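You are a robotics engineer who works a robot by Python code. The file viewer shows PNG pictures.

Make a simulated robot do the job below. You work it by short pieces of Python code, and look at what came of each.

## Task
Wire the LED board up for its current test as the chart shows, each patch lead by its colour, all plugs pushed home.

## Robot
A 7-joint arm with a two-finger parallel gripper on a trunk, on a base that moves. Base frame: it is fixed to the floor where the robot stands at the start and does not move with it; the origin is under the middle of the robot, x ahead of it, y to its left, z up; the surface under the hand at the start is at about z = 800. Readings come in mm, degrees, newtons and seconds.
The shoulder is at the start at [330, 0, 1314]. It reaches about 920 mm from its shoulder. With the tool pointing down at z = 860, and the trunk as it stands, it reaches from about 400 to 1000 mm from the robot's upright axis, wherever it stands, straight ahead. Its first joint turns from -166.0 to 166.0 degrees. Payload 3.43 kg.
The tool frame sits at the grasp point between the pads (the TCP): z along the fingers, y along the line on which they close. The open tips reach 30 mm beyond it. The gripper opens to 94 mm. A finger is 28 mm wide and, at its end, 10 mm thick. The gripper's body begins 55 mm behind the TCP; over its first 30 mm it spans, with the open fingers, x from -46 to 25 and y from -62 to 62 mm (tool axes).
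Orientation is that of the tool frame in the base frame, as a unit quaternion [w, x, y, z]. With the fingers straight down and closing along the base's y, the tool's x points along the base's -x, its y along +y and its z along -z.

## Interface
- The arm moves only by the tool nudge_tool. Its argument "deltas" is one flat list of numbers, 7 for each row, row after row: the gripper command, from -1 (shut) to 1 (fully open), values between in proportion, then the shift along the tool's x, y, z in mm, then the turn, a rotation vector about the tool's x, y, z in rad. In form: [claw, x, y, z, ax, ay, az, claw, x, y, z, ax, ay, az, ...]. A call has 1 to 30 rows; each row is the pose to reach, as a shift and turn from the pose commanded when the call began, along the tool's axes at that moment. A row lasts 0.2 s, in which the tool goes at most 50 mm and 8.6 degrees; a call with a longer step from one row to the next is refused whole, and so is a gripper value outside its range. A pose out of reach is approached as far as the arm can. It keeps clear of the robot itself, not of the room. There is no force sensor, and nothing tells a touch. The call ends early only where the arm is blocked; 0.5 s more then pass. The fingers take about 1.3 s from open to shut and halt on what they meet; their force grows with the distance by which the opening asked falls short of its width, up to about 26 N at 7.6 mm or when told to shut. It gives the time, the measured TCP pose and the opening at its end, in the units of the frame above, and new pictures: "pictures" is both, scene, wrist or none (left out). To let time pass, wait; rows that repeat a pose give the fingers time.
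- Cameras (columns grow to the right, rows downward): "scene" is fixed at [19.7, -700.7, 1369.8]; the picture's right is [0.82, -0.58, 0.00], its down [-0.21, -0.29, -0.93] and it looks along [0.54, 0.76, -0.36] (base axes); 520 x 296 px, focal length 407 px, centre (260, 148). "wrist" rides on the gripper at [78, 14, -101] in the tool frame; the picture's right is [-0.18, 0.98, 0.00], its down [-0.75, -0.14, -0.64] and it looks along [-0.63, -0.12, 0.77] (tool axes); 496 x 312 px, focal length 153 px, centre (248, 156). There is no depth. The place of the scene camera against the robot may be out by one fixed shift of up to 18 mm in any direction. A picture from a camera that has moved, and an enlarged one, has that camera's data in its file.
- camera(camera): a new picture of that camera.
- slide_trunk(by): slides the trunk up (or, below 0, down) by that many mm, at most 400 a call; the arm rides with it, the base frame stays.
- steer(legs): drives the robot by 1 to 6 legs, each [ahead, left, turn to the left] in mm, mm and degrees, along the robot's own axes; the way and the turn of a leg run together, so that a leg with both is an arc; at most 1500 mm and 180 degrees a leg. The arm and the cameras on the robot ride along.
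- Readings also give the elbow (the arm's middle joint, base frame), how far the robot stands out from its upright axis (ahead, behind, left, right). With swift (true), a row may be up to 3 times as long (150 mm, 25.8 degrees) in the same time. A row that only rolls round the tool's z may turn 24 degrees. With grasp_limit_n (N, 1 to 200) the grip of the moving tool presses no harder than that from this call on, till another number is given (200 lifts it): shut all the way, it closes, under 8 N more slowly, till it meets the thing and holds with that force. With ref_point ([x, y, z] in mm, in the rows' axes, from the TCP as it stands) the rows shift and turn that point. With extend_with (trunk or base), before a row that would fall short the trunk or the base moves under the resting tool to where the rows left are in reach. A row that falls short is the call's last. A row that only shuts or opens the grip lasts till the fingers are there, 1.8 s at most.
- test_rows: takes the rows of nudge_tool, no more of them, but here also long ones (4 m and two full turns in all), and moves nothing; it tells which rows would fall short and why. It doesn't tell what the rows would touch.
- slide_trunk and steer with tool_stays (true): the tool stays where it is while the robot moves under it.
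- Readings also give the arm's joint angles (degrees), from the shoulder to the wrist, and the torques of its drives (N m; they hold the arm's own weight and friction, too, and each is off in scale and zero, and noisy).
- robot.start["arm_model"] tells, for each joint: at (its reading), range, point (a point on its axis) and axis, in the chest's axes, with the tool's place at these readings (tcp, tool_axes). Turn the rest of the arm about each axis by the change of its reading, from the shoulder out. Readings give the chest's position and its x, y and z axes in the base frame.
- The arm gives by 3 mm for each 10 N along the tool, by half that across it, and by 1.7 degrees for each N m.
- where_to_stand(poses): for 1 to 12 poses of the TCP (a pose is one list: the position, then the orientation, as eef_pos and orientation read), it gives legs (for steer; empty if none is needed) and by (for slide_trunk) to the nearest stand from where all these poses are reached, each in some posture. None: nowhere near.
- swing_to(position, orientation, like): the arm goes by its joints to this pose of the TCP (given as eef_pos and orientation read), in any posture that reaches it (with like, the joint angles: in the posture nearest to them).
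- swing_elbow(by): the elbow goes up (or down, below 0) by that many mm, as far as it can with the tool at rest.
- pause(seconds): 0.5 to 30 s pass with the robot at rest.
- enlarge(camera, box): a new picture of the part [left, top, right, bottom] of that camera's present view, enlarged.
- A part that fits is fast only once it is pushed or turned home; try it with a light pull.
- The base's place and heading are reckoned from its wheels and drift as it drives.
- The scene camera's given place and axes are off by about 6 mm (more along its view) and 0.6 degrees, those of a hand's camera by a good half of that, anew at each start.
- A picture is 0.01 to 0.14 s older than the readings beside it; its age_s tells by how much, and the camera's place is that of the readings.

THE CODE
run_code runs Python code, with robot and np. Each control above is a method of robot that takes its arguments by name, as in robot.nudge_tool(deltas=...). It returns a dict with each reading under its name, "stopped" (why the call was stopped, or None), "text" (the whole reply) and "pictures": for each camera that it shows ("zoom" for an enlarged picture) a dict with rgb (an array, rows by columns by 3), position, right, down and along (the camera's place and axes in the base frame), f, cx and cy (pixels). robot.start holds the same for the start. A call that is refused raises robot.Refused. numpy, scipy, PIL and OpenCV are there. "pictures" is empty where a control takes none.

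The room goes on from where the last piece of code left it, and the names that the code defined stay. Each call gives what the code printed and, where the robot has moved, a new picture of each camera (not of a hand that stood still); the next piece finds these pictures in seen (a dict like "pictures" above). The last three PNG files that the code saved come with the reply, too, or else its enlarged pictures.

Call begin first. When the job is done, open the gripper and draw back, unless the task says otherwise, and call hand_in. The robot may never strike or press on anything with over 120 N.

Request:
begin()

```text
The code runs in /workdir/runs/start0.
time_s: 0.0
eef_pos: [721.3, -119.4, 1025.0]
orientation: [-0.001, 0.0, 1.0, 0.001]
width: 94.2
joint angles: [-39.4, 68.2, 85.2, 109.2, -70.6, -101.3, -66.9]
joint torques: [-0.6, 11.69, -10.52, 3.07, -0.81, -0.17, 0.16]
elbow: [620.3, 189.2, 1180.0]
trunk travel left (down, up): [-509.0, 101.0]
robot x, y, heading: [-1.7, 1.8, -0.0]
stands out: [829.0, 450.0, 290.0, 290.0]
chest position: [329.8, 0.5, 1314.1]
chest axes: [[1.0, 0.0, -0.0002], [0.0, 1.0, 0.0], [0.0002, 0.0, 1.0]]
at 0 s; pictures: scene, wrist
```

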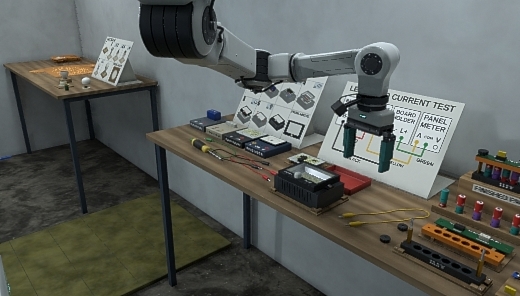

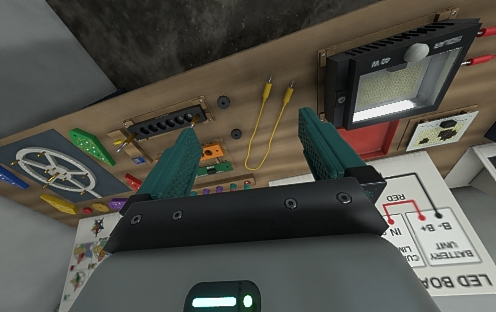

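```python
print(robot.start.keys())
print(robot.start['arm_model'])
from PIL import Image
def save(p,name,s=1):
    im=Image.fromarray(np.asarray(p['rgb']).astype('uint8'))
    if s!=1: im=im.resize((int(im.width*s),int(im.height*s)),Image.LANCZOS)
    im.save(name)
r=robot.enlarge(camera='scene',box=[310,70,470,200]); save(r['pictures']['zoom'],'a.png')
print({k:v for k,v in r['pictures']['zoom'].items() if k!='rgb'}, r['pictures']['zoom']['rgb'].shape)
r=robot.enlarge(camera='scene',box=[180,100,340,200]); save(r['pictures']['zoom'],'b.png')
r=robot.enlarge(camera='scene',box=[260,140,440,250]); save(r['pictures']['zoom'],'c.png')
```

```text
dict_keys(['stopped', 'text', 'time_s', 'eef_pos', 'orientation', 'width', 'joint angles', 'joint torques', 'elbow', 'trunk travel left (down, up)', 'robot x, y, heading', 'stands out', 'chest position', 'chest axes', 'pictures', 'arm_model'])
{'at': [-39.4, 68.19, 85.2, 109.16, -70.62, -101.27, -66.91], 'range': [[-164.0, 164.0], [-66.0, 124.0], [-147.0, 147.0], [2.0, 147.0], [-164.0, 164.0], [-115.0, 115.0], [-172.0, 172.0]], 'point': [[-0.3, -0.1, 100.3], [-0.3, -0.1, 0.3], [79.6, 65.5, -41.0], [290.6, 190.4, -134.5], [364.6, 107.1, -126.2], [391.2, -120.1, -82.5], [391.2, -120.1, -152.5]], 'axis': [[0.0002, 0.0, -1.0], [0.6347, -0.7727, 0.0001], [0.7175, 0.5893, -0.3713], [-0.2327, -0.2996, -0.9252], [0.3847, -0.9021, 0.1953], [-0.9198, -0.3923, -0.0002], [0.0001, 0.0002, -1.0]], 'slides': [False, False, False, False, False, False, False], 'tcp': [391.2, -120.0, -287.5], 'tool_axes': [[-1.0, -0.0001, -0.0001], [-0.0001, 1.0, 0.0002], [0.0001, 0.0002, -1.0]]}
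{'position': array([  19.7, -700.7, 1369.8]), 'right': array([ 0.8156, -0.5787,  0.    ]), 'down': array([-0.206 , -0.2903, -0.9345]), 'along': array([ 0.5408,  0.7621, -0.356 ]), 'f': 925.9, 'cx': -36.0, 'cy': 177.6, 'age_s': 0.039} (296, 520, 3)
at 0 s; pictures: a.png, b.png, c.png
```

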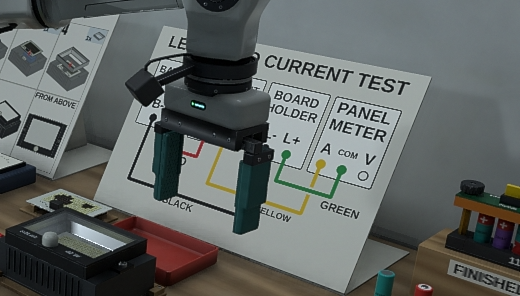

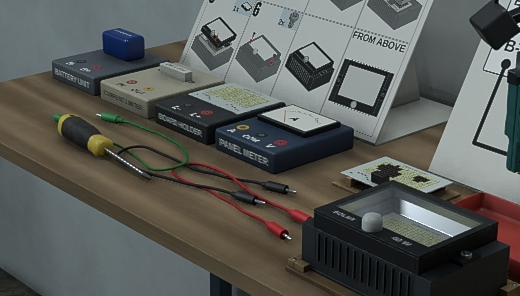

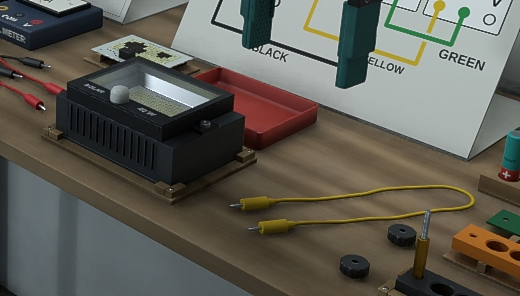

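```python
from scipy.spatial.transform import Rotation as Rot
import cv2, time
def ray(p,u,v):
    d=np.array(p['along'])+np.array(p['right'])*(u-p['cx'])/p['f']+np.array(p['down'])*(v-p['cy'])/p['f']
    return np.array(p['position'],float),d/np.linalg.norm(d)
def hit(p,u,v,z=800):
    o,d=ray(p,u,v); return o+d*(z-o[2])/d[2]
def proj(p,X):
    d=np.array(X,float)-p['position']
    z=d@p['along']; return np.array([p['cx']+p['f']*(d@p['right'])/z,p['cy']+p['f']*(d@p['down'])/z])
np.set_printoptions(precision=1,suppress=True,linewidth=160)
S=robot.start['pictures']['scene']; W=robot.start['pictures']['wrist']
for n,(u,v,z) in dict(tblcorner=(146,134,800),tblfront=(440,292,800),batt=(200,126,825),meter=(262,151,825),yel1=(346,211,805),yel2=(353,218,805),yelU=(428,212,802),green=(209,139,805),red=(264,178,805),chartL=(318,161,800),chartR=(428,198,800),lamp=(310,175,860)).items():
    print(n,hit(S,u,v,z))
for n,(u,v,z) in dict(yel1=(267,90,805),yel2=(289,93,805),yelU=(252,169,802),red=(486,32,805),red2=(480,60,805)).items():
    print(n,hit(W,u,v,z))
print({k:v for k,v in W.items() if k!='rgb'})
```

```text
tblcorner [581.4 943.4 800. ]
tblfront [ 707.2 -366.3  800. ]
batt [789.5 839.  825. ]
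meter [835.3 435.9 825. ]
yel1 [788.2 -30.  805. ]
yel2 [775.7 -67.2 805. ]
yelU [ 973.8 -162.   802. ]
green [766.  716.1 805. ]
red [728.9 276.2 805. ]
chartL [980.3 289.  800. ]
chartR [1051.2 -111.1  800. ]
lamp [784.8 118.4 860. ]
yel1 [744.2 -84.6 805. ]
yel2 [758.2 -41.3 805. ]
yelU [ 960.8 -151.7  802. ]
red [719.4 275.4 805. ]
red2 [762.9 295.9 805. ]
{'position': array([ 643.4, -104.7, 1125.5]), 'right': array([0.2, 1. , 0. ]), 'down': array([ 0.8, -0.1,  0.6]), 'along': array([ 0.6, -0.1, -0.8]), 'f': 153.1, 'cx': 248.0, 'cy': 156.0, 'age_s': 0.035}
at 0 s; pictures: none, as the robot has not moved
```

```python
last={'r':robot.start}
def q2R(q): return Rot.from_quat([q[1],q[2],q[3],q[0]]).as_matrix()
def R2q(R):
    q=Rot.from_matrix(R).as_quat(); return [float(q[3]),float(q[0]),float(q[1]),float(q[2])]
def pose():
    r=last['r']; return np.array(r['eef_pos'],float),q2R(r['orientation'])
G={'g':1.0}
def show(r):
    print('t',r['time_s'],'pos',r['eef_pos'],'q',r['orientation'],'w',r['width'],'stop',r['stopped'])
    print('   J',r['joint angles'],'elb',r['elbow'],'base',r['robot x, y, heading'],'chest',r['chest position'])
def Rdown(yaw=0,tilt=0,roll=0):
    # yaw about base z; tilt about tool y (positive: fingers swing towards the tool's -x); roll about tool x
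    R0=np.diag([-1.,1,-1])
    return Rot.from_euler('z',yaw,degrees=True).as_matrix()@R0@Rot.from_euler('y',-tilt,degrees=True).as_matrix()@Rot.from_euler('x',roll,degrees=True).as_matrix()
def rows_to(wps,step=40,astep=7.5,g=None):
    p0,R0=pose(); rows=[]; pc,Rc=p0,R0
    g=G['g'] if g is None else g
    for p,R in wps:
        p=np.array(p,float); R=Rc if R is None else R
        rv=Rot.from_matrix(Rc.T@R).as_rotvec()
        n=max(1,int(np.ceil(max(np.linalg.norm(p-pc)/step,np.degrees(np.linalg.norm(rv))/astep))))
        for i in range(1,n+1):
            pi=pc+(p-pc)*i/n; Ri=Rc@Rot.from_rotvec(rv*i/n).as_matrix()
            rows.append((pi,Ri))
        pc,Rc=p,R
    return rows
def flat(rows,g):
    p0,R0=pose(); out=[]
    for pi,Ri in rows:
        out+= [float(g)]+[float(x) for x in R0.T@(pi-p0)]+[float(x) for x in Rot.from_matrix(R0.T@Ri).as_rotvec()]
    return out
def path(wps,step=40,astep=7.5,g=None,quiet=False,**kw):
    if g is not None: G['g']=g
    rows=rows_to(wps,step,astep)
    while rows:
        ch,rows=rows[:30],rows[30:]
        r=robot.nudge_tool(deltas=flat(ch,G['g']),**kw); last['r']=r
        if r['stopped']: 
            print('STOPPED',r['text']); break
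    if not quiet: show(r)
    return r
def move(p,R=None,**kw): return path([(p,R)],**kw)
def test(wps):
    p0,R0=pose()
    rows=[(np.array(p,float),R0 if R is None else R) for p,R in wps]
    r=robot.test_rows(deltas=flat(rows,G['g'])); print(r['text'])
def grip(g,n=1,**kw):
    G['g']=g
    r=robot.nudge_tool(deltas=[float(g),0,0,0,0,0,0]*n,**kw); last['r']=r; print('width',r['width'],r['stopped']); return r
def gw(w): return 2*w/94.-1
def zoom(cam,box,name=None):
    r=robot.enlarge(camera=cam,box=[int(round(b)) for b in box]); p=r['pictures']['zoom']
    if name: save(p,name,2)
    return p
def cam(c,name=None,s=2):
    r=robot.camera(camera=c); p=r['pictures'][c]
    if name: save(p,name,s)
    return p
r=move([740,120,1130],Rdown(5,15))
cam('wrist','a.png')
zoom('scene',[310,70,470,200],'b.png')
```

```text
t 1.9 pos [741.2, 119.4, 1131.9] q [0.132, -0.041, 0.99, 0.005] w 94.2 stop None
   J [-74.7, 80.1, 77.8, 117.2, -75.7, -94.5, -43.9] elb [462.3, 344.3, 1257.4] base [-1.7, 1.8, -0.0] chest [330.1, -0.8, 1313.1]
at 2 s; pictures: scene, wrist, a.png, b.png
```

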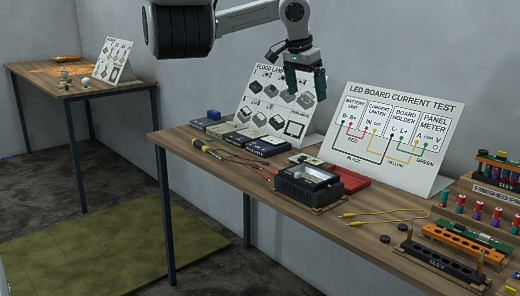

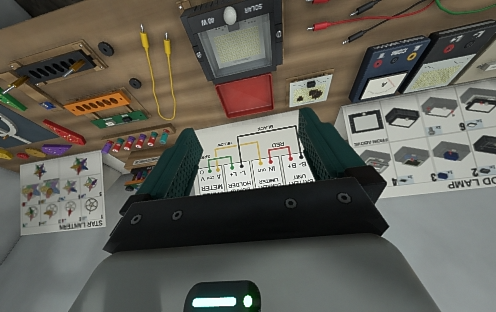

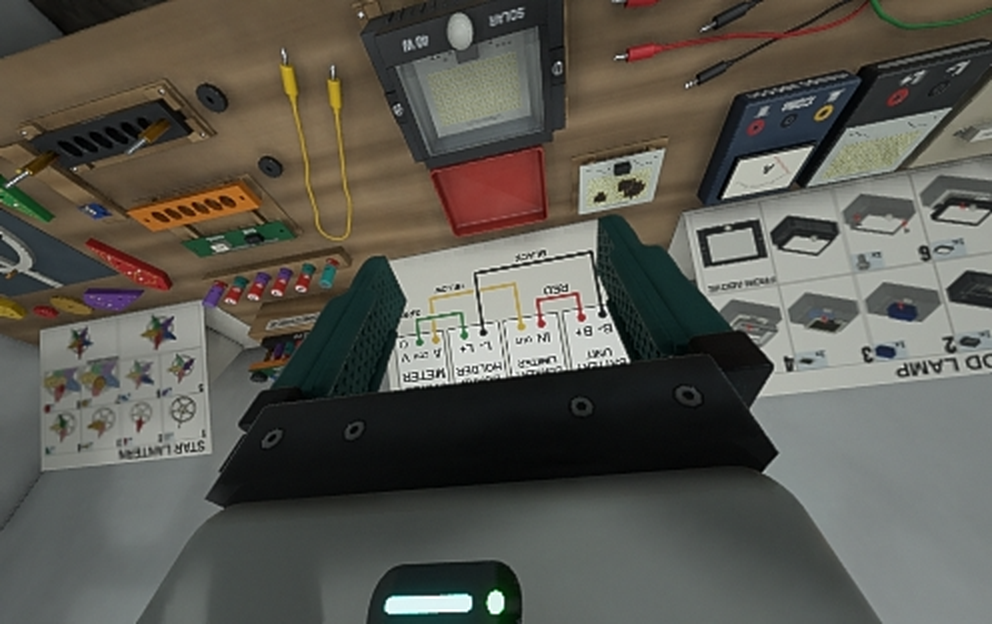

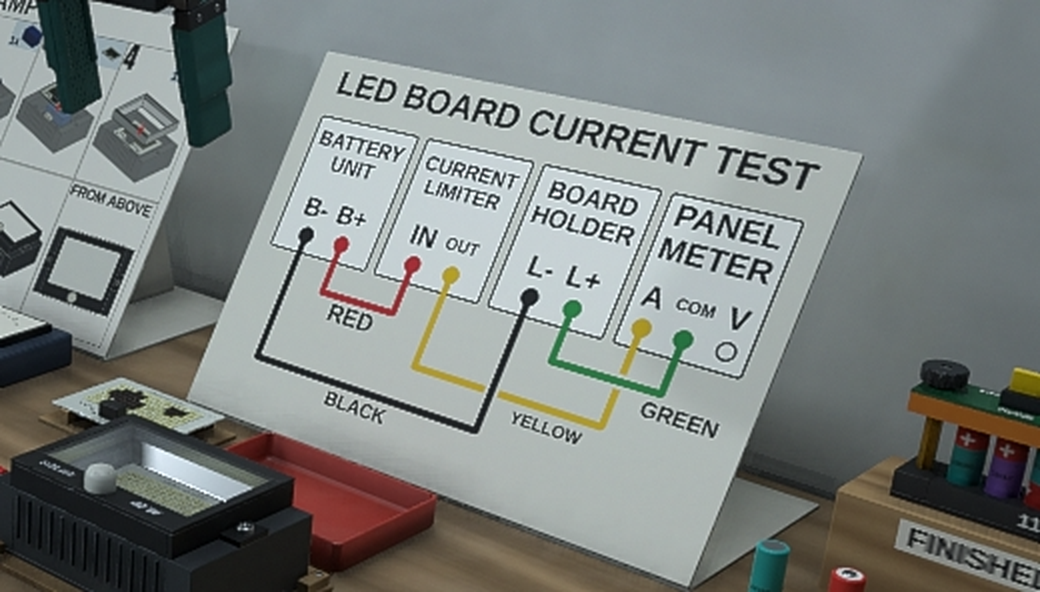

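```python
for n,(u,v,z) in dict(mat1=(228,240,0),mat2=(128,295,0),mat3=(160,196,0),leg=(172,286,0),leg2=(247,247,0)).items():
    print(n,hit(S,u,v,z))
r=move([650,50,1130],Rdown(5,0))
r=robot.steer(legs=[[0,420,0]]); last['r']=r; show(r); print(r['text'])
```

```text
mat1 [1057.7 1090.4    0. ]
mat2 [417.6 967.5   0. ]
mat3 [ 947.6 1855.4    0. ]
leg [618.7 904.4   0. ]
leg2 [1110.2  965.8    0. ]
t 3.1 pos [648.3, 50.2, 1129.8] q [0.001, -0.046, 0.999, 0.0] w 94.2 stop None
   J [-69.8, 81.5, 81.4, 127.0, -88.2, -101.9, -61.7] elb [489.1, 332.5, 1266.3] base [-1.7, 1.8, -0.0] chest [330.3, -0.5, 1315.9]
t 6.3 pos [648.2, 463.7, 1130.3] q [0.0, -0.046, 0.999, -0.001] w 94.2 stop None
   J [-69.9, 81.5, 81.4, 127.0, -88.3, -101.9, -61.5] elb [492.4, 749.1, 1268.2] base [1.7, 412.9, -0.1] chest [329.7, 414.0, 1316.1]
time_s: 6.3
eef_pos: [648.2, 463.7, 1130.3]
orientation: [0.0, -0.046, 0.999, -0.001]
width: 94.2
joint angles: [-69.9, 81.5, 81.4, 127.0, -88.3, -101.9, -61.5]
joint torques: [0.04, 11.05, -9.21, 0.74, -0.84, -0.15, 0.19]
elbow: [492.4, 749.1, 1268.2]
trunk travel left (down, up): [-512.0, 98.0]
robot x, y, heading: [1.7, 412.9, -0.1]
stands out: [752.0, 450.0, 410.0, 290.0]
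chest position: [329.7, 414.0, 1316.1]
chest axes: [[1.0, 0.0004, -0.0002], [-0.0004, 1.0, -0.0002], [0.0002, 0.0002, 1.0]]
at 6 s; pictures: scene, wrist
```

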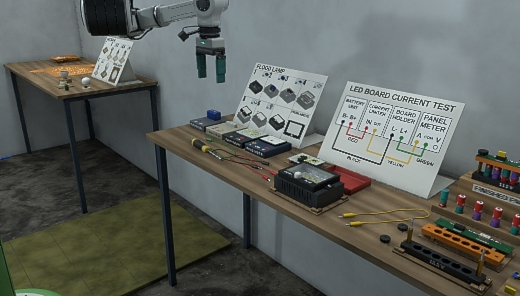

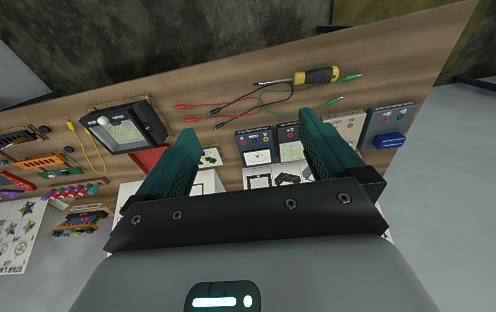

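```python
from PIL import ImageDraw
def ortho(ps,xr,yr,z,res=0.5,name=None,grid=20):
    # picture: up = +x, left = +y
    xs=np.arange(xr[1],xr[0],-res); ys=np.arange(yr[1],yr[0],-res)
    X,Y=np.meshgrid(xs,ys,indexing='ij'); P=np.stack([X,Y,np.full_like(X,z)],-1)
    out=np.zeros(X.shape+(3,),np.uint8)
    for p in ps:
        d=P-np.array(p['position']); zz=d@np.array(p['along'])
        u=p['cx']+p['f']*(d@np.array(p['right']))/zz; v=p['cy']+p['f']*(d@np.array(p['down']))/zz
        h,w=p['rgb'].shape[:2]
        m=(zz>1)&(u>=0.5)&(u<=w-0.5)&(v>=0.5)&(v<=h-0.5)
        im=cv2.remap(np.asarray(p['rgb']).astype('uint8'),(u-0.5).astype('float32'),(v-0.5).astype('float32'),cv2.INTER_CUBIC,borderMode=cv2.BORDER_REPLICATE)
        out[m]=im[m]
    im=Image.fromarray(out); dr=ImageDraw.Draw(im)
    if grid:
        for x in np.arange(np.ceil(xr[0]/grid)*grid,xr[1],grid):
            r_=(xr[1]-x)/res; dr.line([0,r_,8,r_],fill=(0,255,255)); dr.text((10,r_-5),str(int(x)),fill=(0,255,255))
            for y in np.arange(np.ceil(yr[0]/grid)*grid,yr[1],grid):
                c=(yr[1]-y)/res; dr.point([(c,r_),(c+1,r_),(c-1,r_),(c,r_+1),(c,r_-1)],fill=(0,255,255))
        for y in np.arange(np.ceil(yr[0]/grid)*grid,yr[1],grid):
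            c=(yr[1]-y)/res; dr.line([c,0,c,8],fill=(0,255,255)); dr.text((c-8,10),str(int(y)),fill=(0,255,255))
    if name: im.save(name)
    return out
def tiles(box,nx,ny,c='wrist'):
    ps=[]; l,t,r_,b=box
    for i in range(nx):
        for j in range(ny):
            ps.append(zoom(c,[l+(r_-l)*i/nx,t+(b-t)*j/ny,l+(r_-l)*(i+1)/nx,t+(b-t)*(j+1)/ny]))
    return ps
r=move([790,540,990],Rdown(15,-10))
full=cam('wrist','a.png')
T1=tiles([0,0,496,234],4,3)
ortho(T1,(600,960),(220,880),803,0.5,'b.png');
```

```text
t 8.1 pos [788.3, 539.7, 988.6] q [-0.086, -0.13, 0.988, -0.01] w 94.2 stop None
   J [-61.2, 75.5, 93.8, 84.7, -82.1, -92.7, -39.4] elb [535.1, 711.6, 1222.2] base [1.7, 412.4, -0.1] chest [330.4, 414.5, 1315.5]
at 8 s; pictures: scene, wrist, a.png, b.png
```

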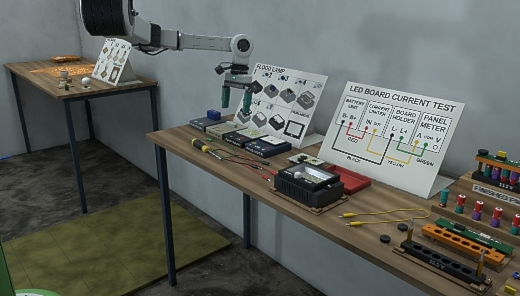

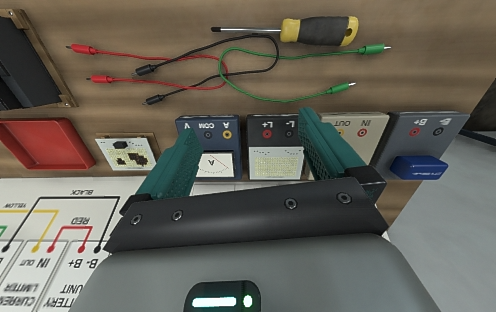

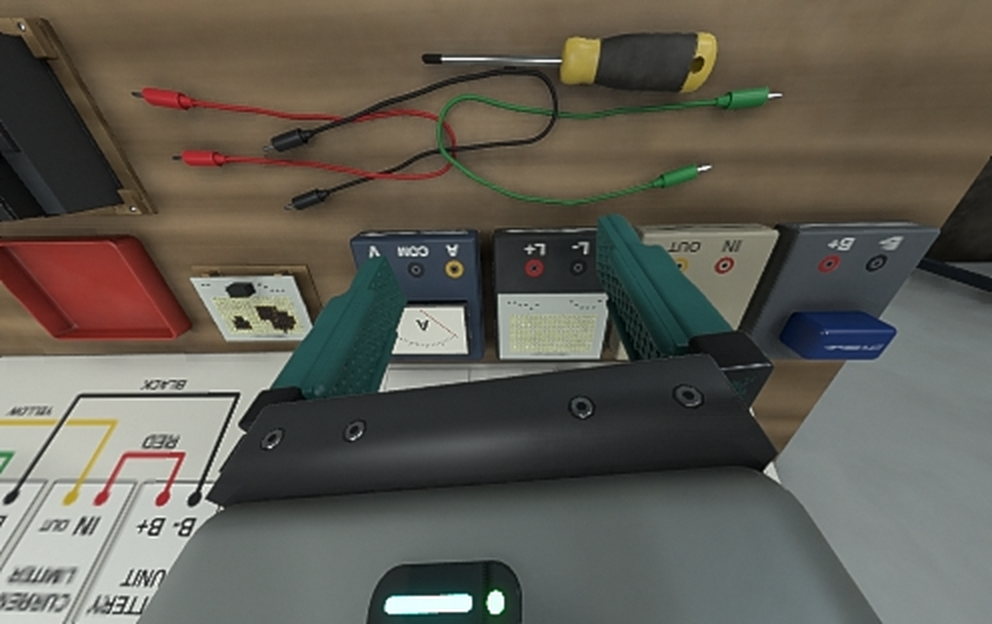

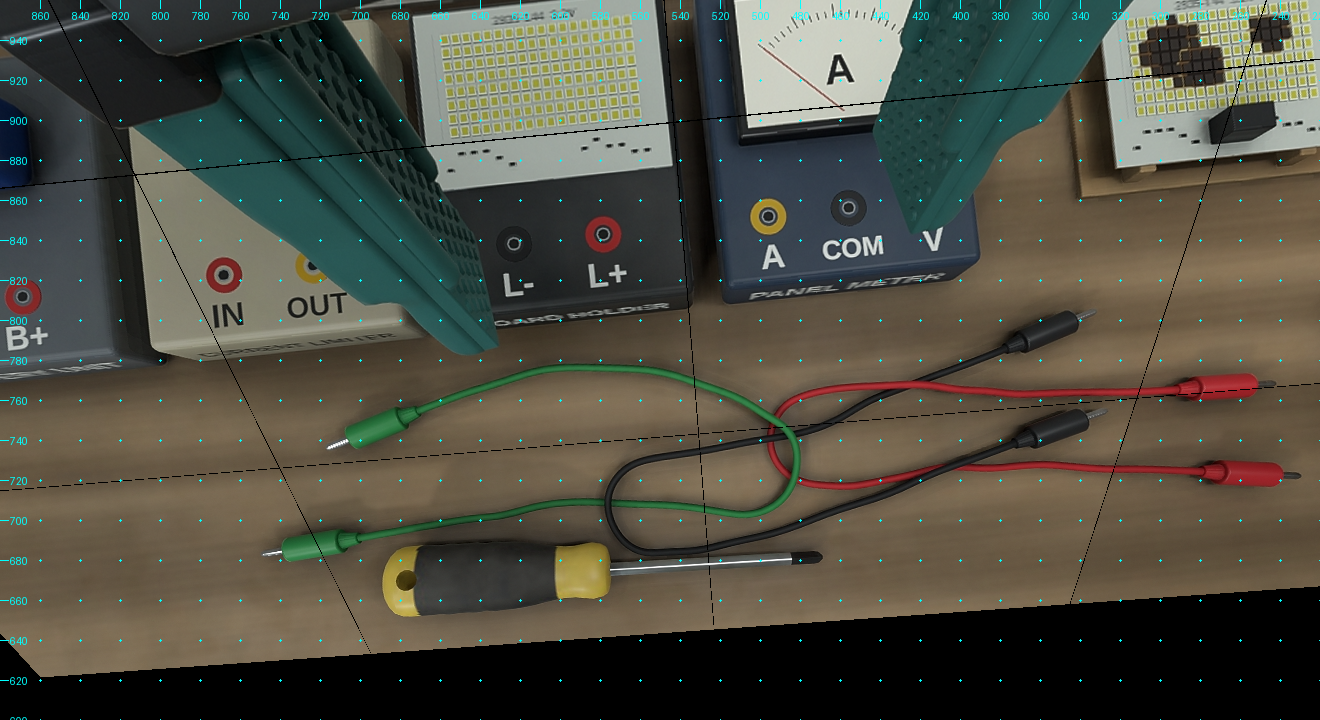

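```python
print(full['position'].tolist(),full['right'].tolist(),full['down'].tolist(),full['along'].tolist(),full['f'])
print([ (p['f'],p['cx'],p['cy'],p['rgb'].shape) for p in T1[:4]])
V=[dict(tiles=T1,full=full,r=last['r'])]
r=move([770,760,985],Rdown(15,0))
full=cam('wrist','a.png')
T2=tiles([0,0,496,234],4,3); V.append(dict(tiles=T2,full=full,r=r))
ortho(T2,(600,960),(380,1000),828,0.5,'b.png');
zoom('scene',[180,90,270,140],'c.png');
```

```text
[726.3, 538.8, 1100.1] [-0.0794, 0.9963, -0.0309] [0.8608, 0.0842, 0.5018] [0.5026, 0.0133, -0.8644] 153.1
[(612.3, 992.0, 624.0, (312, 496, 3)), (612.3, 992.0, 312.0, (312, 496, 3)), (612.3, 992.0, 0.0, (312, 496, 3)), (612.3, 496.0, 624.0, (312, 496, 3))]
t 10.0 pos [769.2, 760.4, 984.5] q [0.0, -0.13, 0.991, -0.001] w 94.2 stop None
   J [-78.0, 77.1, 92.6, 71.9, -78.6, -83.6, -9.7] elb [444.2, 757.5, 1236.2] base [1.7, 412.4, -0.1] chest [331.3, 414.0, 1319.1]
at 10 s; pictures: scene, wrist, a.png, b.png, c.png
```

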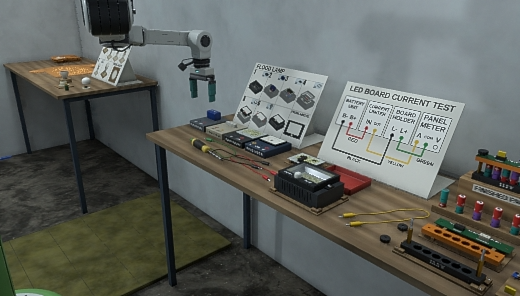

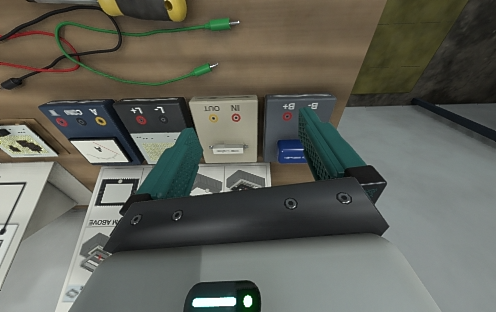

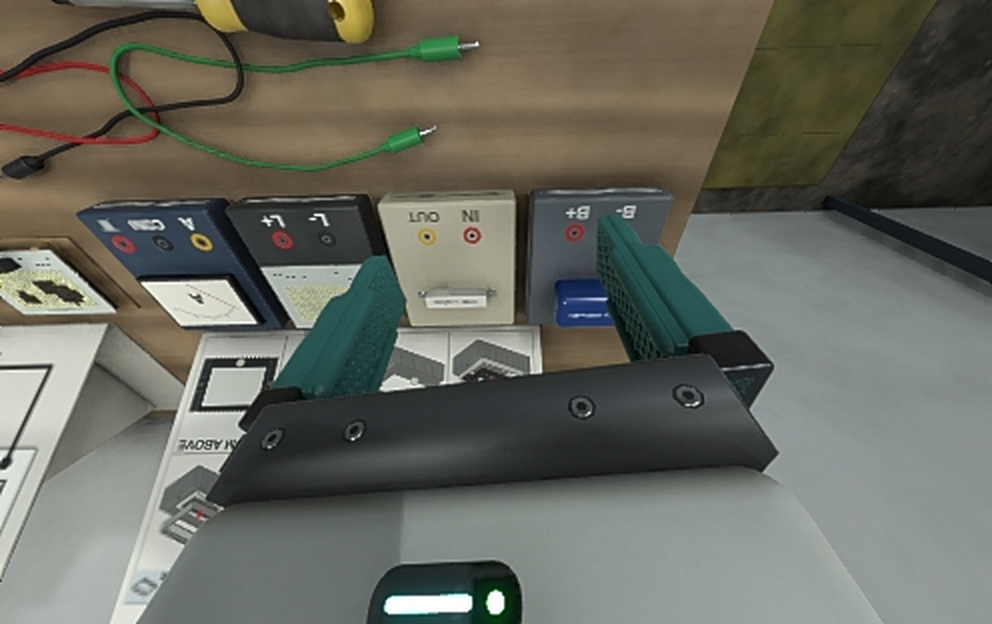

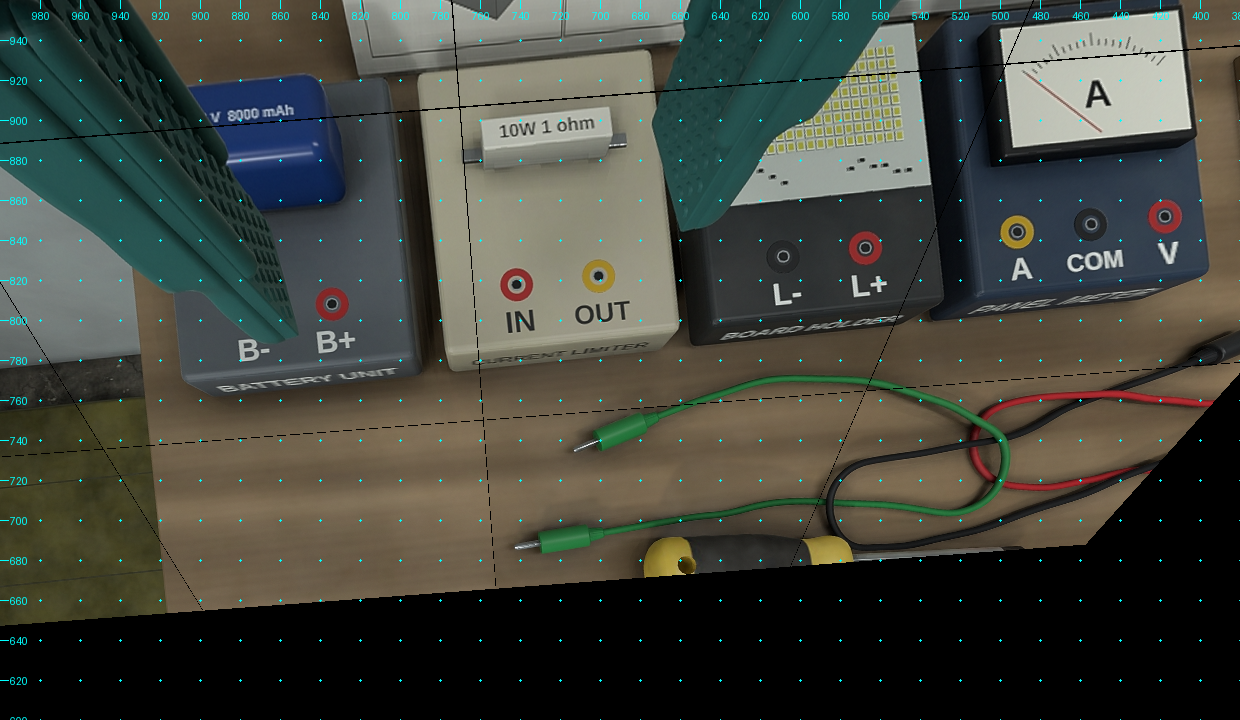

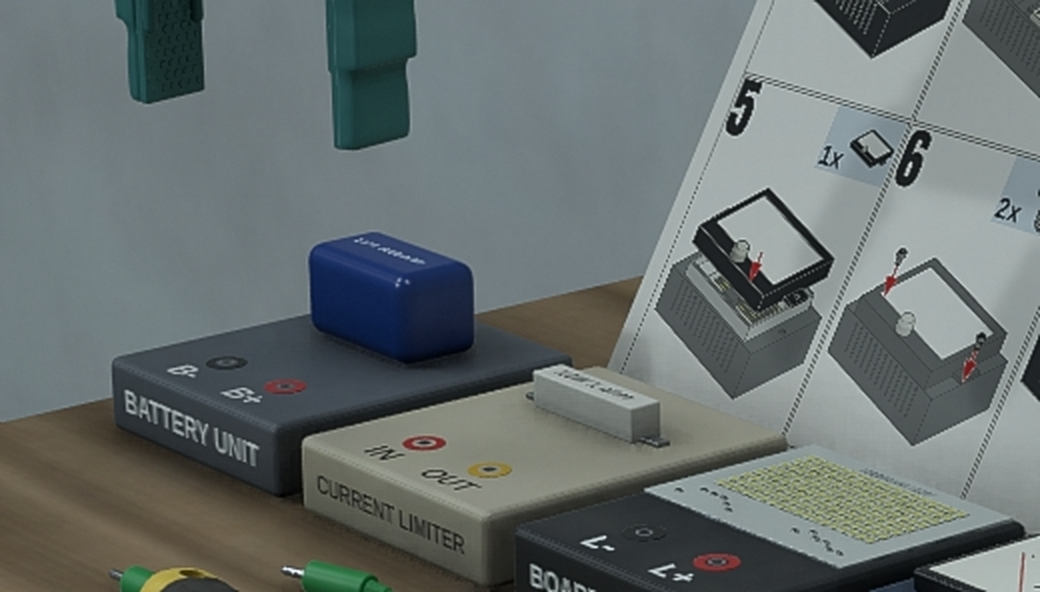

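```python
def tri(rays):
    A=np.zeros((3,3));b=np.zeros(3)
    for o,d in rays:
        d=d/np.linalg.norm(d); M=np.eye(3)-np.outer(d,d); A+=M; b+=M@o
    X=np.linalg.solve(A,b)
    return X,[float(np.linalg.norm(np.cross(X-o,d/np.linalg.norm(d)))) for o,d in rays]
o1=V[0]['full']['position'];o2=V[1]['full']['position']
a={'A':(852,496),'COM':(856,456),'L+':(843,579),'L-':(838,623),'IN':(823,768),'B+':(812,869)}
b={'A':(844,492),'COM':(848,455),'L+':(836,567.5),'L-':(832,608.5),'IN':(818,742),'B+':(808,834),'OUT':(822,701),'V':(852,418)}
SK={}
for k in a:
    X,e=tri([(o1,np.array(a[k]+(803,))-o1),(o2,np.array(b[k]+(828,))-o2)]); print(k,X,np.round(e,2)); SK[k]=X
zs=np.mean([x[2] for x in SK.values()])
for k in ['OUT','V']:
    d=np.array(b[k]+(828,))-o2; SK[k]=o2+d*(zs-o2[2])/d[2]
SK['B-']=SK['B+']+(SK['L-']-SK['L+'])
print(SK)
# green pin tips
for p1,p2 in [((736,716),(735,713)),((683,749),(686.5,742.5))]:
    print(tri([(o1,np.array(p1+(803,))-o1),(o2,np.array(p2+(828,))-o2)]))
```

```text
A [838.3 500.9 836.6] [0.5 0.5]
COM [841.9 465.5 836.9] [0.6 0.6]
L+ [830.  574.5 837.5] [0.6 0.6]
L- [826.1 613.6 837. ] [0.9 0.9]
IN [812.8 742.3 836.8] [0.8 0.8]
B+ [802.7 830.7 837.9] [0.8 0.8]
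{'A': array([838.3, 500.9, 836.6]), 'COM': array([841.9, 465.5, 836.9]), 'L+': array([830. , 574.5, 837.5]), 'L-': array([826.1, 613.6, 837. ]), 'IN': array([812.8, 742.3, 836.8]), 'B+': array([802.7, 830.7, 837.9]), 'OUT': array([817.4, 702.9, 837.1]), 'V': array([846.3, 429.9, 837.1]), 'B-': array([798.8, 869.9, 837.4])}
(array([736.6, 710.4, 812.9]), [0.9659990771367556, 0.9659990771366049])
(array([685.4, 741.6, 813.6]), [0.8668456749900643, 0.8668456749895803])
at 10 s; pictures: none, as the robot has not moved
```

```python
from scipy.optimize import minimize, least_squares
from scipy import ndimage as ndi
def occl_mask():
    m=np.zeros((312,496),np.uint8)
    poly=np.array([(0,312),(60,290),(100,245),(118,196),(165,142),(184,124),(198,124),(206,150),(198,186),(310,176),(295,140),(295,104),(314,104),(338,122),(366,160),(390,180),(394,232),(420,270),(445,312)])
    cv2.fillPoly(m,[poly.astype('int32')],1); return m
OM=occl_mask()
def visible(full,X,mar=8):
    u,v=proj(full,X)
    if (np.array(X)-full['position'])@full['along']<20: return False
    if not(mar<u<496-mar and mar<v<312-mar): return False
    return not OM[int(v)-mar//2:int(v)+mar//2+1,int(u)-mar//2:int(u)+mar//2+1].any()
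def zoom_at(full,X,k=6,c='wrist',name=None):
    h,w=full['rgb'].shape[:2]; u,v=proj(full,X); bw,bh=w/k,h/k
    l=min(max(u-bw/2,0),w-bw); t=min(max(v-bh/2,0),h-bh)
    return zoom(c,[l,t,l+bw,t+bh],name)
def find_socket(p,X,R=16,res=0.2,search=7):
    im=ortho([p],(X[0]-R,X[0]+R),(X[1]-R,X[1]+R),X[2],res,grid=0).astype(float)
    im=ndi.gaussian_filter(im,(1,1,0))
    rr=np.arange(1.0,9.3,0.3)/res; th=np.linspace(0,2*np.pi,48,endpoint=False)
    dy=np.outer(rr,np.sin(th)); dx=np.outer(rr,np.cos(th))
    def cost(c):
        s=np.stack([ndi.map_coordinates(im[...,i],[c[0]+dy,c[1]+dx],order=1,mode='nearest') for i in range(3)],-1)
        m=s.mean(1,keepdims=True)
        return ((s-m)**2).mean()/(((s-s.mean((0,1)))**2).mean()+1e-6)
    c0=R/res; g=np.arange(-search,search+.1,1.0)/res
    best=min(((cost((c0+i,c0+j)),i,j) for i in g for j in g))
    o=minimize(cost,[c0+best[1],c0+best[2]],method='Nelder-Mead',options=dict(xatol=0.02,fatol=1e-5,initial_simplex=np.array([[0,0],[2,0],[0,2]])+[c0+best[1],c0+best[2]]))
    Y=np.array([X[0]+R-o.x[0]*res,X[1]+R-o.x[1]*res,X[2]])
    return Y,o.fun,im
OBS=[];VIEWS=[]
def calview(keys=None):
    full=cam('wrist'); vi=len(VIEWS); VIEWS.append(dict(full=full,r=last['r'])); out=[]
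    for k in (keys or SK):
        if not visible(full,SK[k]): continue
        p=zoom_at(full,SK[k]); Y,c,im=find_socket(p,SK[k])
        OBS.append(dict(v=vi,k=k,p=p,Y=Y,c=c,im=im)); out.append('%s %s c%.2f'%(k,(Y-SK[k])[:2],c))
    print(vi,'; '.join(out))
t=time.time()
calview()
for p,R in [([790,840,930],Rdown(5,0)),([800,660,930],Rdown(5,-10)),([810,490,930],Rdown(5,0)),([790,560,950],Rdown(50,0))]:
    move(p,R,quiet=True); calview()
print(time.time()-t)
ims=[o['im'].astype('uint8') for o in OBS]
while len(ims)%8: ims.append(ims[0]*0)
Image.fromarray(np.vstack([np.hstack([i[:160,:160] for i in ims[j:j+8]]) for j in range(0,len(ims),8)])).save('a.png')
```

```text
0 A [ 0.8 -0.5] c0.02; COM [ 0.9 -0.5] c0.05; L+ [ 0.9 -0.1] c0.02; L- [ 1. -0.] c0.02; IN [0.8 0.1] c0.01; B+ [1.1 0.4] c0.01; OUT [ 0.3 -0.1] c0.01; V [ 0.  -0.3] c0.03
1 A [-0.5  2.8] c0.03; COM [-0.4  3.2] c0.08; L+ [-0.3  3.1] c0.03; L- [-0.2  2.5] c0.05; B+ [0.  2.3] c0.01; OUT [-0.9  2. ] c0.01; V [-1.4  4.2] c0.03; B- [0.  2.5] c0.02
2 A [1.1 2.5] c0.01; COM [1.1 2.7] c0.04; L- [1.5 2.6] c0.02; B+ [1.9 2.9] c0.02; OUT [0.9 2.4] c0.01; V [0.2 3.1] c0.02; B- [1.8 3.9] c0.04
3 A [-0.8  0.6] c0.01; COM [-0.7  0.4] c0.03; L- [-0.5  0.7] c0.03; IN [-0.5  1. ] c0.04; OUT [-1.1  0.4] c0.02; V [-1.7  0.5] c0.01
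4 A [ 2.9 -2.7] c0.01; COM [ 3.1 -2.9] c0.02; L+ [ 2.8 -3.3] c0.02; L- [ 2.7 -2.9] c0.03; V [ 2.4 -2.8] c0.02
19.033291816711426
at 16 s; pictures: scene, wrist, a.png
```

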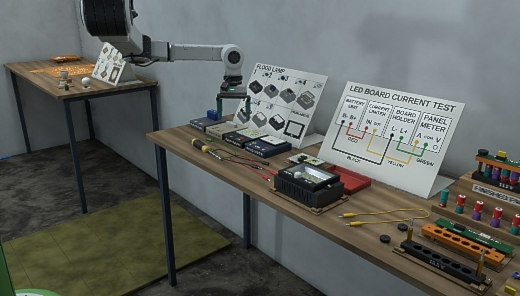

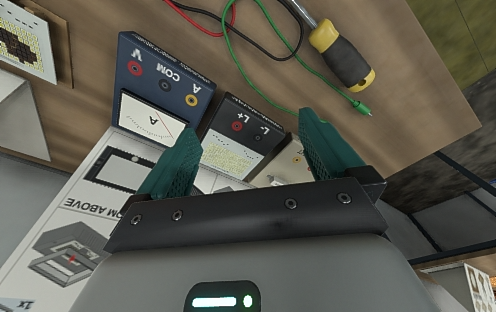

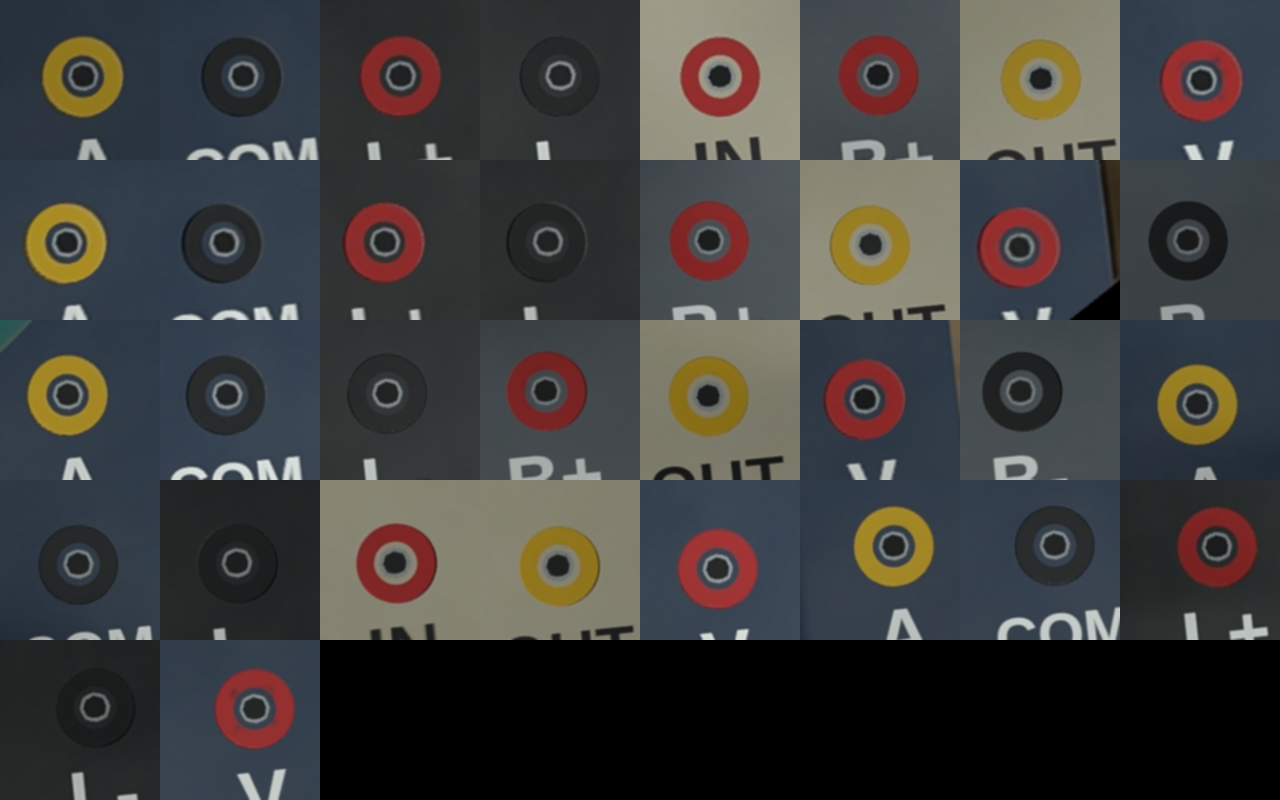

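```python
for n,(p,R) in dict(ins=([810,600,880],Rdown(5,45)),insB=([780,870,880],Rdown(5,45)),red=([730,290,838],Rdown(90,-45)),blk=([790,390,838],Rdown(110,-45)),green=([740,670,838],Rdown(-65,-45)),yel=([770,-50,838],Rdown(-20,-45))).items():
    print('--',n); test([([760,560,1020],None),([760,560,1020],R),(p,R)])
```

```text
-- ins
every row is in reach
-- insB
every row is in reach
-- red
every row is in reach
-- blk
every row is in reach
-- green
every row is in reach
-- yel
would fall short: row 3 (row 3: joint 3 at its end (1 is at the shoulder); short by 209.0 mm and 0.0 degrees; no clear posture reaches the last pose from here; it does with the base 141.0 mm ahead and -141.0 to the left; with extend_with the robot looks for a place from which the rows are in reach)
at 16 s; pictures: scene, wrist
```

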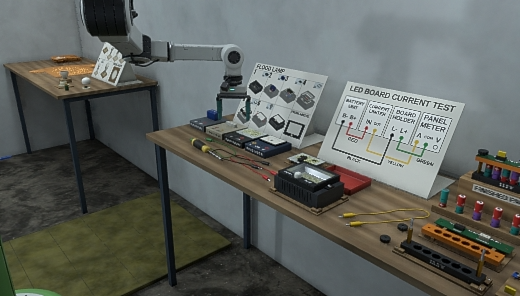

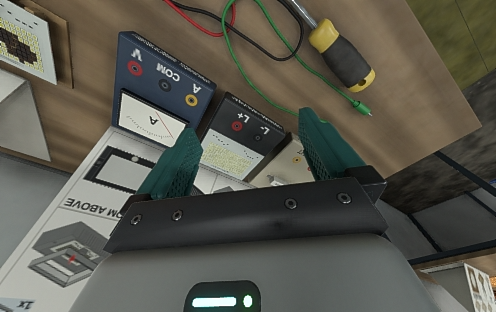

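```python
for p,R in [([790,500,960],Rdown(90,-10)),([790,450,940],Rdown(90,-40)),([780,700,950],Rdown(90,-40)),([780,640,960],Rdown(30,10)),([810,560,950],Rdown(5,40)),([790,780,950],Rdown(5,40)),([780,740,960],Rdown(-40,0)),([780,700,940],Rdown(-70,-35))]:
    r=move(p,R); calview()
    if r['stopped']: break
```

```text
t 17.4 pos [789.1, 499.4, 961.8] q [0.065, 0.704, -0.704, 0.063] w 94.2 stop None
   J [-65.5, 62.5, 86.2, 91.6, -72.1, -90.0, -114.5] elb [500.1, 694.3, 1148.2] base [1.7, 412.4, -0.1] chest [330.7, 412.9, 1315.3]
5 A [ 4.8 -3.2] c0.01; COM [ 5.  -3.4] c0.02; L+ [ 5.  -4.3] c0.03; L- [ 4.8 -3.9] c0.02; V [ 4.3 -3.3] c0.02
t 18.6 pos [788.6, 451.6, 940.5] q [-0.243, -0.662, 0.666, -0.241] w 94.2 stop None
   J [-68.3, 48.6, 81.4, 82.0, -87.4, -84.6, -98.1] elb [466.8, 662.1, 1076.9] base [1.8, 412.4, -0.1] chest [331.4, 412.9, 1316.2]
6 COM [5.9 0.3] c0.18; V [ 5.2 -0. ] c0.03
t 20.4 pos [781.9, 698.9, 950.3] q [-0.24, -0.664, 0.665, -0.243] w 94.2 stop None
   J [-70.5, 60.3, 73.9, 47.1, -94.0, -98.0, -64.7] elb [475.1, 712.8, 1141.8] base [0.8, 411.9, 0.3] chest [331.4, 412.9, 1316.1]
7 A [ 5.7 -0.1] c0.01; COM [ 5.9 -0.7] c0.04; L+ [5.8 1.1] c0.02; L- [5.6 1.6] c0.03; OUT [4.8 2.2] c0.01
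t 23.0 pos [779.3, 639.1, 958.8] q [0.084, -0.258, 0.962, 0.027] w 94.2 stop None
   J [-77.4, 70.1, 92.6, 94.0, -62.1, -82.5, -48.0] elb [446.2, 743.7, 1188.6] base [0.8, 412.0, 0.3] chest [331.3, 413.0, 1316.4]
8 A [-1.1 -0.5] c0.01; COM [-0.9 -0.4] c0.04; L+ [-1.2 -1. ] c0.02; L- [-1.1 -1. ] c0.03; OUT [-2. -2.] c0.03; V [-1.8 -0. ] c0.02; B- [-1.4 -2.9] c0.07
t 25.2 pos [808.6, 560.8, 950.1] q [0.339, -0.042, 0.94, 0.013] w 94.2 stop None
   J [-83.2, 64.1, 100.2, 111.1, -36.9, -58.9, -42.3] elb [405.6, 739.0, 1149.8] base [0.8, 412.0, 0.3] chest [330.8, 413.5, 1317.5]
9 A [-8.7  3.8] c0.09; COM [4.1 7.1] c0.86; L+ [-6.8 -5. ] c0.75; L- [-8.4 -0.7] c0.04; IN [-7.   6.6] c0.75; OUT [8.4 4.8] c0.71; V [-3.2 -5.1] c0.74
t 27.7 pos [790.6, 780.3, 951.7] q [0.344, -0.041, 0.938, 0.015] w 94.2 stop None
   J [-93.4, 75.5, 106.4, 84.6, -76.1, -32.5, -0.6] elb [341.4, 772.8, 1212.7] base [0.8, 412.0, 0.3] chest [330.8, 413.5, 1317.0]
10 A [-6.8  3.9] c0.71; COM [-2.2 -0. ] c0.79; L+ [ 8.1 -7.7] c0.41; L- [-7.3  6.9] c0.07; IN [-7.2  2.9] c0.02; B+ [-7.3  0.5] c0.02; OUT [-7.9  4. ] c0.04; B- [-7.  -0.2] c0.04
t 29.8 pos [778.5, 740.0, 958.8] q [-0.001, 0.341, 0.94, 0.0] w 94.2 stop None
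   J [-74.2, 84.0, 106.9, 71.6, -89.5, -72.0, 41.5] elb [464.3, 757.8, 1266.1] base [0.8, 412.0, 0.3] chest [331.4, 413.2, 1314.7]
11 L+ [1.6 7.2] c0.02; L- [1.7 6.7] c0.02; IN [1.9 6. ] c0.01; B+ [2.5 6.7] c0.01; OUT [1.3 6.1] c0.01; B- [2.5 7.2] c0.03
t 31.6 pos [781.5, 699.6, 939.5] q [-0.244, 0.549, 0.781, 0.17] w 94.2 stop None
   J [-58.3, 83.7, 112.2, 76.5, -62.8, -90.7, 45.3] elb [553.8, 709.0, 1264.6] base [0.8, 412.0, 0.3] chest [330.7, 413.7, 1318.8]
12 IN [4.4 3.5] c0.01; B+ [5.2 4.6] c0.02; OUT [3.9 3. ] c0.00; B- [5.  5.8] c0.03
at 32 s; pictures: scene, wrist, 151_zoom.png, 152_zoom.png, 153_zoom.png
```

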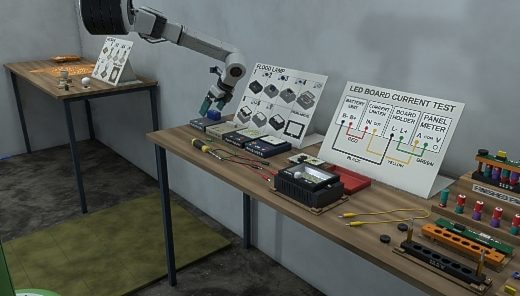

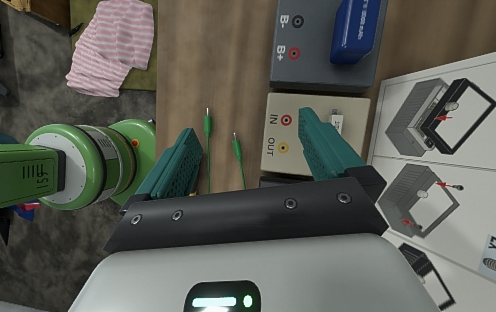

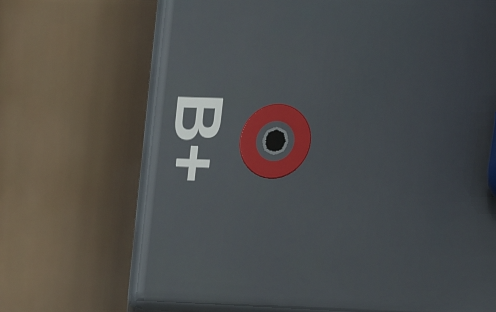

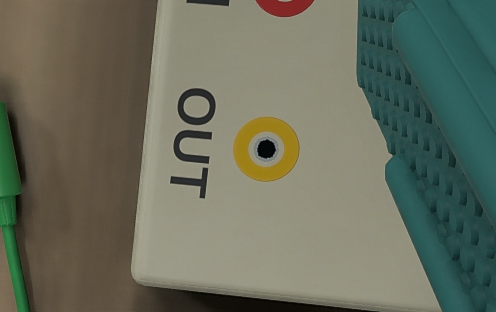

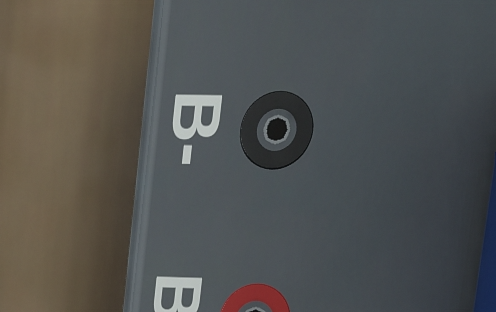

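```python
KEYS=list(SK)
def camR(p): 
    M=np.stack([p['right'],p['down'],p['along']],1); u,s,vt=np.linalg.svd(M); return u@vt
for o in OBS:
    if 'n' not in o:
        d=camR(o['p']).T@(o['Y']-o['p']['position']); o['n']=d/np.linalg.norm(d)
def ba(sp=0.5,sr=0.12,usef=False,verbose=True):
    good=[o for o in OBS if o['c']<0.1]; nv=len(VIEWS)
    def unpack(x): return x[:3],x[3:6],x[6],x[7:7+3*len(KEYS)].reshape(-1,3),x[7+3*len(KEYS):].reshape(-1,6)
    def res(x,raw=False):
        t,w,fs,P,N=unpack(x); out=[]
        for o in good:
            v=o['v']; Rc=camR(VIEWS[v]['full']); c=VIEWS[v]['full']['position']
            tcp=np.array(VIEWS[v]['r']['eef_pos'])
            dR=Rot.from_rotvec(np.radians(N[v,3:])).as_matrix()
            c2=tcp+dR@(c+Rc@t-tcp)+N[v,:3]; R2=dR@Rc@Rot.from_rotvec(np.radians(w)).as_matrix()
            n=o['n']*np.array([1+fs/100,1+fs/100,1]); d=R2@(n/np.linalg.norm(n))
            out.append(np.cross(P[KEYS.index(o['k'])]-c2,d))
        out=np.array(out)
        if raw: return out
        return np.concatenate([out.ravel()/0.12,(N[:,:3]/sp).ravel(),(N[:,3:]/sr).ravel(),t/4,w/0.5,[fs/(1 if usef else 1e-3)]])
    x0=np.concatenate([np.zeros(7),np.array([SK[k] for k in KEYS]).ravel(),np.zeros(nv*6)])
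    s=least_squares(res,x0,loss='soft_l1',f_scale=2); t,w,fs,P,N=unpack(s.x)
    cov=np.linalg.inv(s.jac.T@s.jac); sd=np.sqrt(np.diag(cov))
    if verbose:
        with np.printoptions(precision=2):
            print('t',t,'w',w,'fs',round(fs,2),'sd',sd[:10]); print('rms',np.sqrt((res(s.x,True)**2).sum(1).mean())); print(N)
            for k,p in zip(KEYS,P): print(k,p)
    return t,w,fs,P,N
sol=ba(); sol2=ba(usef=True)
```

```text
t [ 1.34 -1.21  7.06] w [-0.4  -0.06  0.06] fs -0.0 sd [0.43 0.46 0.49 0.1  0.08 0.08 0.   0.33 0.31 0.63]
rms 0.022789368145766827
[[-0.58  0.69 -0.38  0.07  0.1   0.05]
 [ 0.19  0.57  0.11  0.03 -0.02  0.  ]
 [-0.06 -0.87  0.11 -0.04  0.01  0.02]
 [ 0.51  0.16 -0.28  0.   -0.04  0.03]
 [-0.84  0.15 -0.06  0.04  0.09 -0.06]
 [ 0.26  0.19  0.7   0.06 -0.06 -0.  ]
 [-0.17  0.38 -0.1   0.04  0.03  0.02]
 [ 0.38 -0.54 -0.18 -0.02 -0.03 -0.01]
 [ 0.13 -0.31  0.05  0.   -0.01 -0.04]
 [-0.02 -0.39  0.98 -0.01 -0.01 -0.07]
 [ 0.09 -0.13 -0.34  0.03  0.   -0.03]
 [-0.66 -0.14 -0.26 -0.01  0.09  0.02]
 [ 0.54  0.12 -0.02  0.   -0.05  0.04]]
A [843.55 502.44 830.2 ]
COM [847.31 466.67 830.2 ]
L+ [835.9  575.91 830.26]
L- [831.75 615.65 830.31]
IN [818.31 744.77 830.25]
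B+ [809.01 834.18 830.31]
OUT [822.43 705.06 830.31]
V [851.03 430.91 830.1 ]
B- [804.89 873.91 830.29]
t [ 1.36 -1.3   6.68] w [-0.41 -0.07  0.07] fs -0.19 sd [0.44 0.51 0.94 0.1  0.08 0.08 0.39 0.33 0.32 0.64]
rms 0.02266289486561286
[[-0.64  0.68 -0.32  0.07  0.1   0.05]
 [ 0.19  0.57  0.13  0.03 -0.02 -0.  ]
 [-0.05 -0.85  0.08 -0.04  0.    0.01]
 [ 0.49  0.17 -0.27 -0.   -0.04  0.03]
 [-0.84  0.16 -0.08  0.04  0.09 -0.05]
 [ 0.26  0.18  0.72  0.06 -0.06 -0.  ]
 [-0.18  0.4  -0.1   0.04  0.03  0.02]
 [ 0.37 -0.48 -0.16 -0.03 -0.03 -0.01]
 [ 0.1  -0.34  0.06  0.01 -0.01 -0.02]
 [ 0.   -0.4   0.97 -0.01 -0.02 -0.08]
 [ 0.13 -0.15 -0.34  0.03 -0.   -0.03]
 [-0.64 -0.12 -0.32 -0.02  0.09  0.01]
 [ 0.54  0.11 -0.01  0.   -0.05  0.03]]
A [843.55 502.45 830.14]
COM [847.31 466.67 830.12]
L+ [835.89 575.93 830.21]
L- [831.75 615.66 830.27]
IN [818.3  744.78 830.22]
B+ [809.02 834.19 830.26]
OUT [822.42 705.07 830.28]
V [851.03 430.89 830.01]
B- [804.91 873.94 830.23]
at 32 s; pictures: none, as the robot has not moved
```

```python
CT,CW=sol[0].copy(),sol[1].copy()
for k,p in zip(KEYS,sol[3]): SK[k]=p.copy()
def fix(p):
    if p.get('fixed'): return p
    q=dict(p); Rc=camR(p); q['position']=p['position']+Rc@CT; R2=Rc@Rot.from_rotvec(np.radians(CW)).as_matrix()
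    q['right'],q['down'],q['along']=R2[:,0],R2[:,1],R2[:,2]; q['fixed']=True; return q
cs=[];Rs=[]
for v in VIEWS:
    Rt=q2R(v['r']['orientation']); f_=fix(v['full']); cs.append(Rt.T@(f_['position']-v['r']['eef_pos'])); Rs.append(Rt.T@camR(f_))
CAMP=np.mean(cs,0); CAMR=Rot.from_matrix(np.array(Rs)).mean().as_matrix()
with np.printoptions(precision=3): print(CAMP,np.std(cs,0),'\n',CAMR)
def zoom(cam,box,name=None):
    r=robot.enlarge(camera=cam,box=[int(round(b)) for b in box]); p=r['pictures']['zoom']
    if name: save(p,name,2)
    return fix(p) if cam=='wrist' else p
def cam(c,name=None,s=2):
    r=robot.camera(camera=c); p=r['pictures'][c]
    if name: save(p,name,s)
    return fix(p) if c=='wrist' else p
def ortho(ps,xr,yr,z,res=0.5,name=None,grid=20):
    xs=np.arange(xr[1],xr[0],-res); ys=np.arange(yr[1],yr[0],-res)
    X,Y=np.meshgrid(xs,ys,indexing='ij'); P=np.stack([X,Y,np.full_like(X,z)],-1)
    out=np.zeros(X.shape+(3,),np.uint8)
    for p in ps:
        d=P-np.array(p['position']); zz=d@np.array(p['along'])
        u=p['cx']+p['f']*(d@np.array(p['right']))/zz; v=p['cy']+p['f']*(d@np.array(p['down']))/zz
        h,w=p['rgb'].shape[:2]
        m=(zz>1)&(u>=0)&(u<=w)&(v>=0)&(v<=h)
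        im=cv2.remap(np.asarray(p['rgb']).astype('uint8'),(u-0.5).astype('float32'),(v-0.5).astype('float32'),cv2.INTER_CUBIC,borderMode=cv2.BORDER_REPLICATE)
        out[m]=im[m]
    im=Image.fromarray(out); dr=ImageDraw.Draw(im)
    if grid:
        for x in np.arange(np.ceil(xr[0]/grid)*grid,xr[1],grid):
            r_=(xr[1]-x)/res; dr.line([0,r_,8,r_],fill=(0,255,255)); dr.text((10,r_-5),str(int(x)),fill=(0,255,255))
            for y in np.arange(np.ceil(yr[0]/grid)*grid,yr[1],grid):
                c=(yr[1]-y)/res; dr.point([(c,r_),(c+1,r_),(c-1,r_),(c,r_+1),(c,r_-1)],fill=(0,255,255))
        for y in np.arange(np.ceil(yr[0]/grid)*grid,yr[1],grid):
            c=(yr[1]-y)/res; dr.line([c,0,c,8],fill=(0,255,255)); dr.text((c-8,10),str(int(y)),fill=(0,255,255))
    if name: im.save(name)
    return out
full=cam('wrist')
pa=zoom_at(full,[742,690,806]); pb=zoom_at(full,[692,720,806])
ortho([pa,pb],(670,770),(650,770),806,0.125,'a.png',10)
ortho([fix(p) for p in T1],(620,900),(220,800),803,0.45,'b.png');
```

```text
[ 73.88   15.785 -94.495] [0.564 0.84  0.893] 
 [[-0.185 -0.749 -0.636]
 [ 0.983 -0.141 -0.12 ]
 [ 0.    -0.647  0.762]]
at 32 s; pictures: a.png, b.png
```

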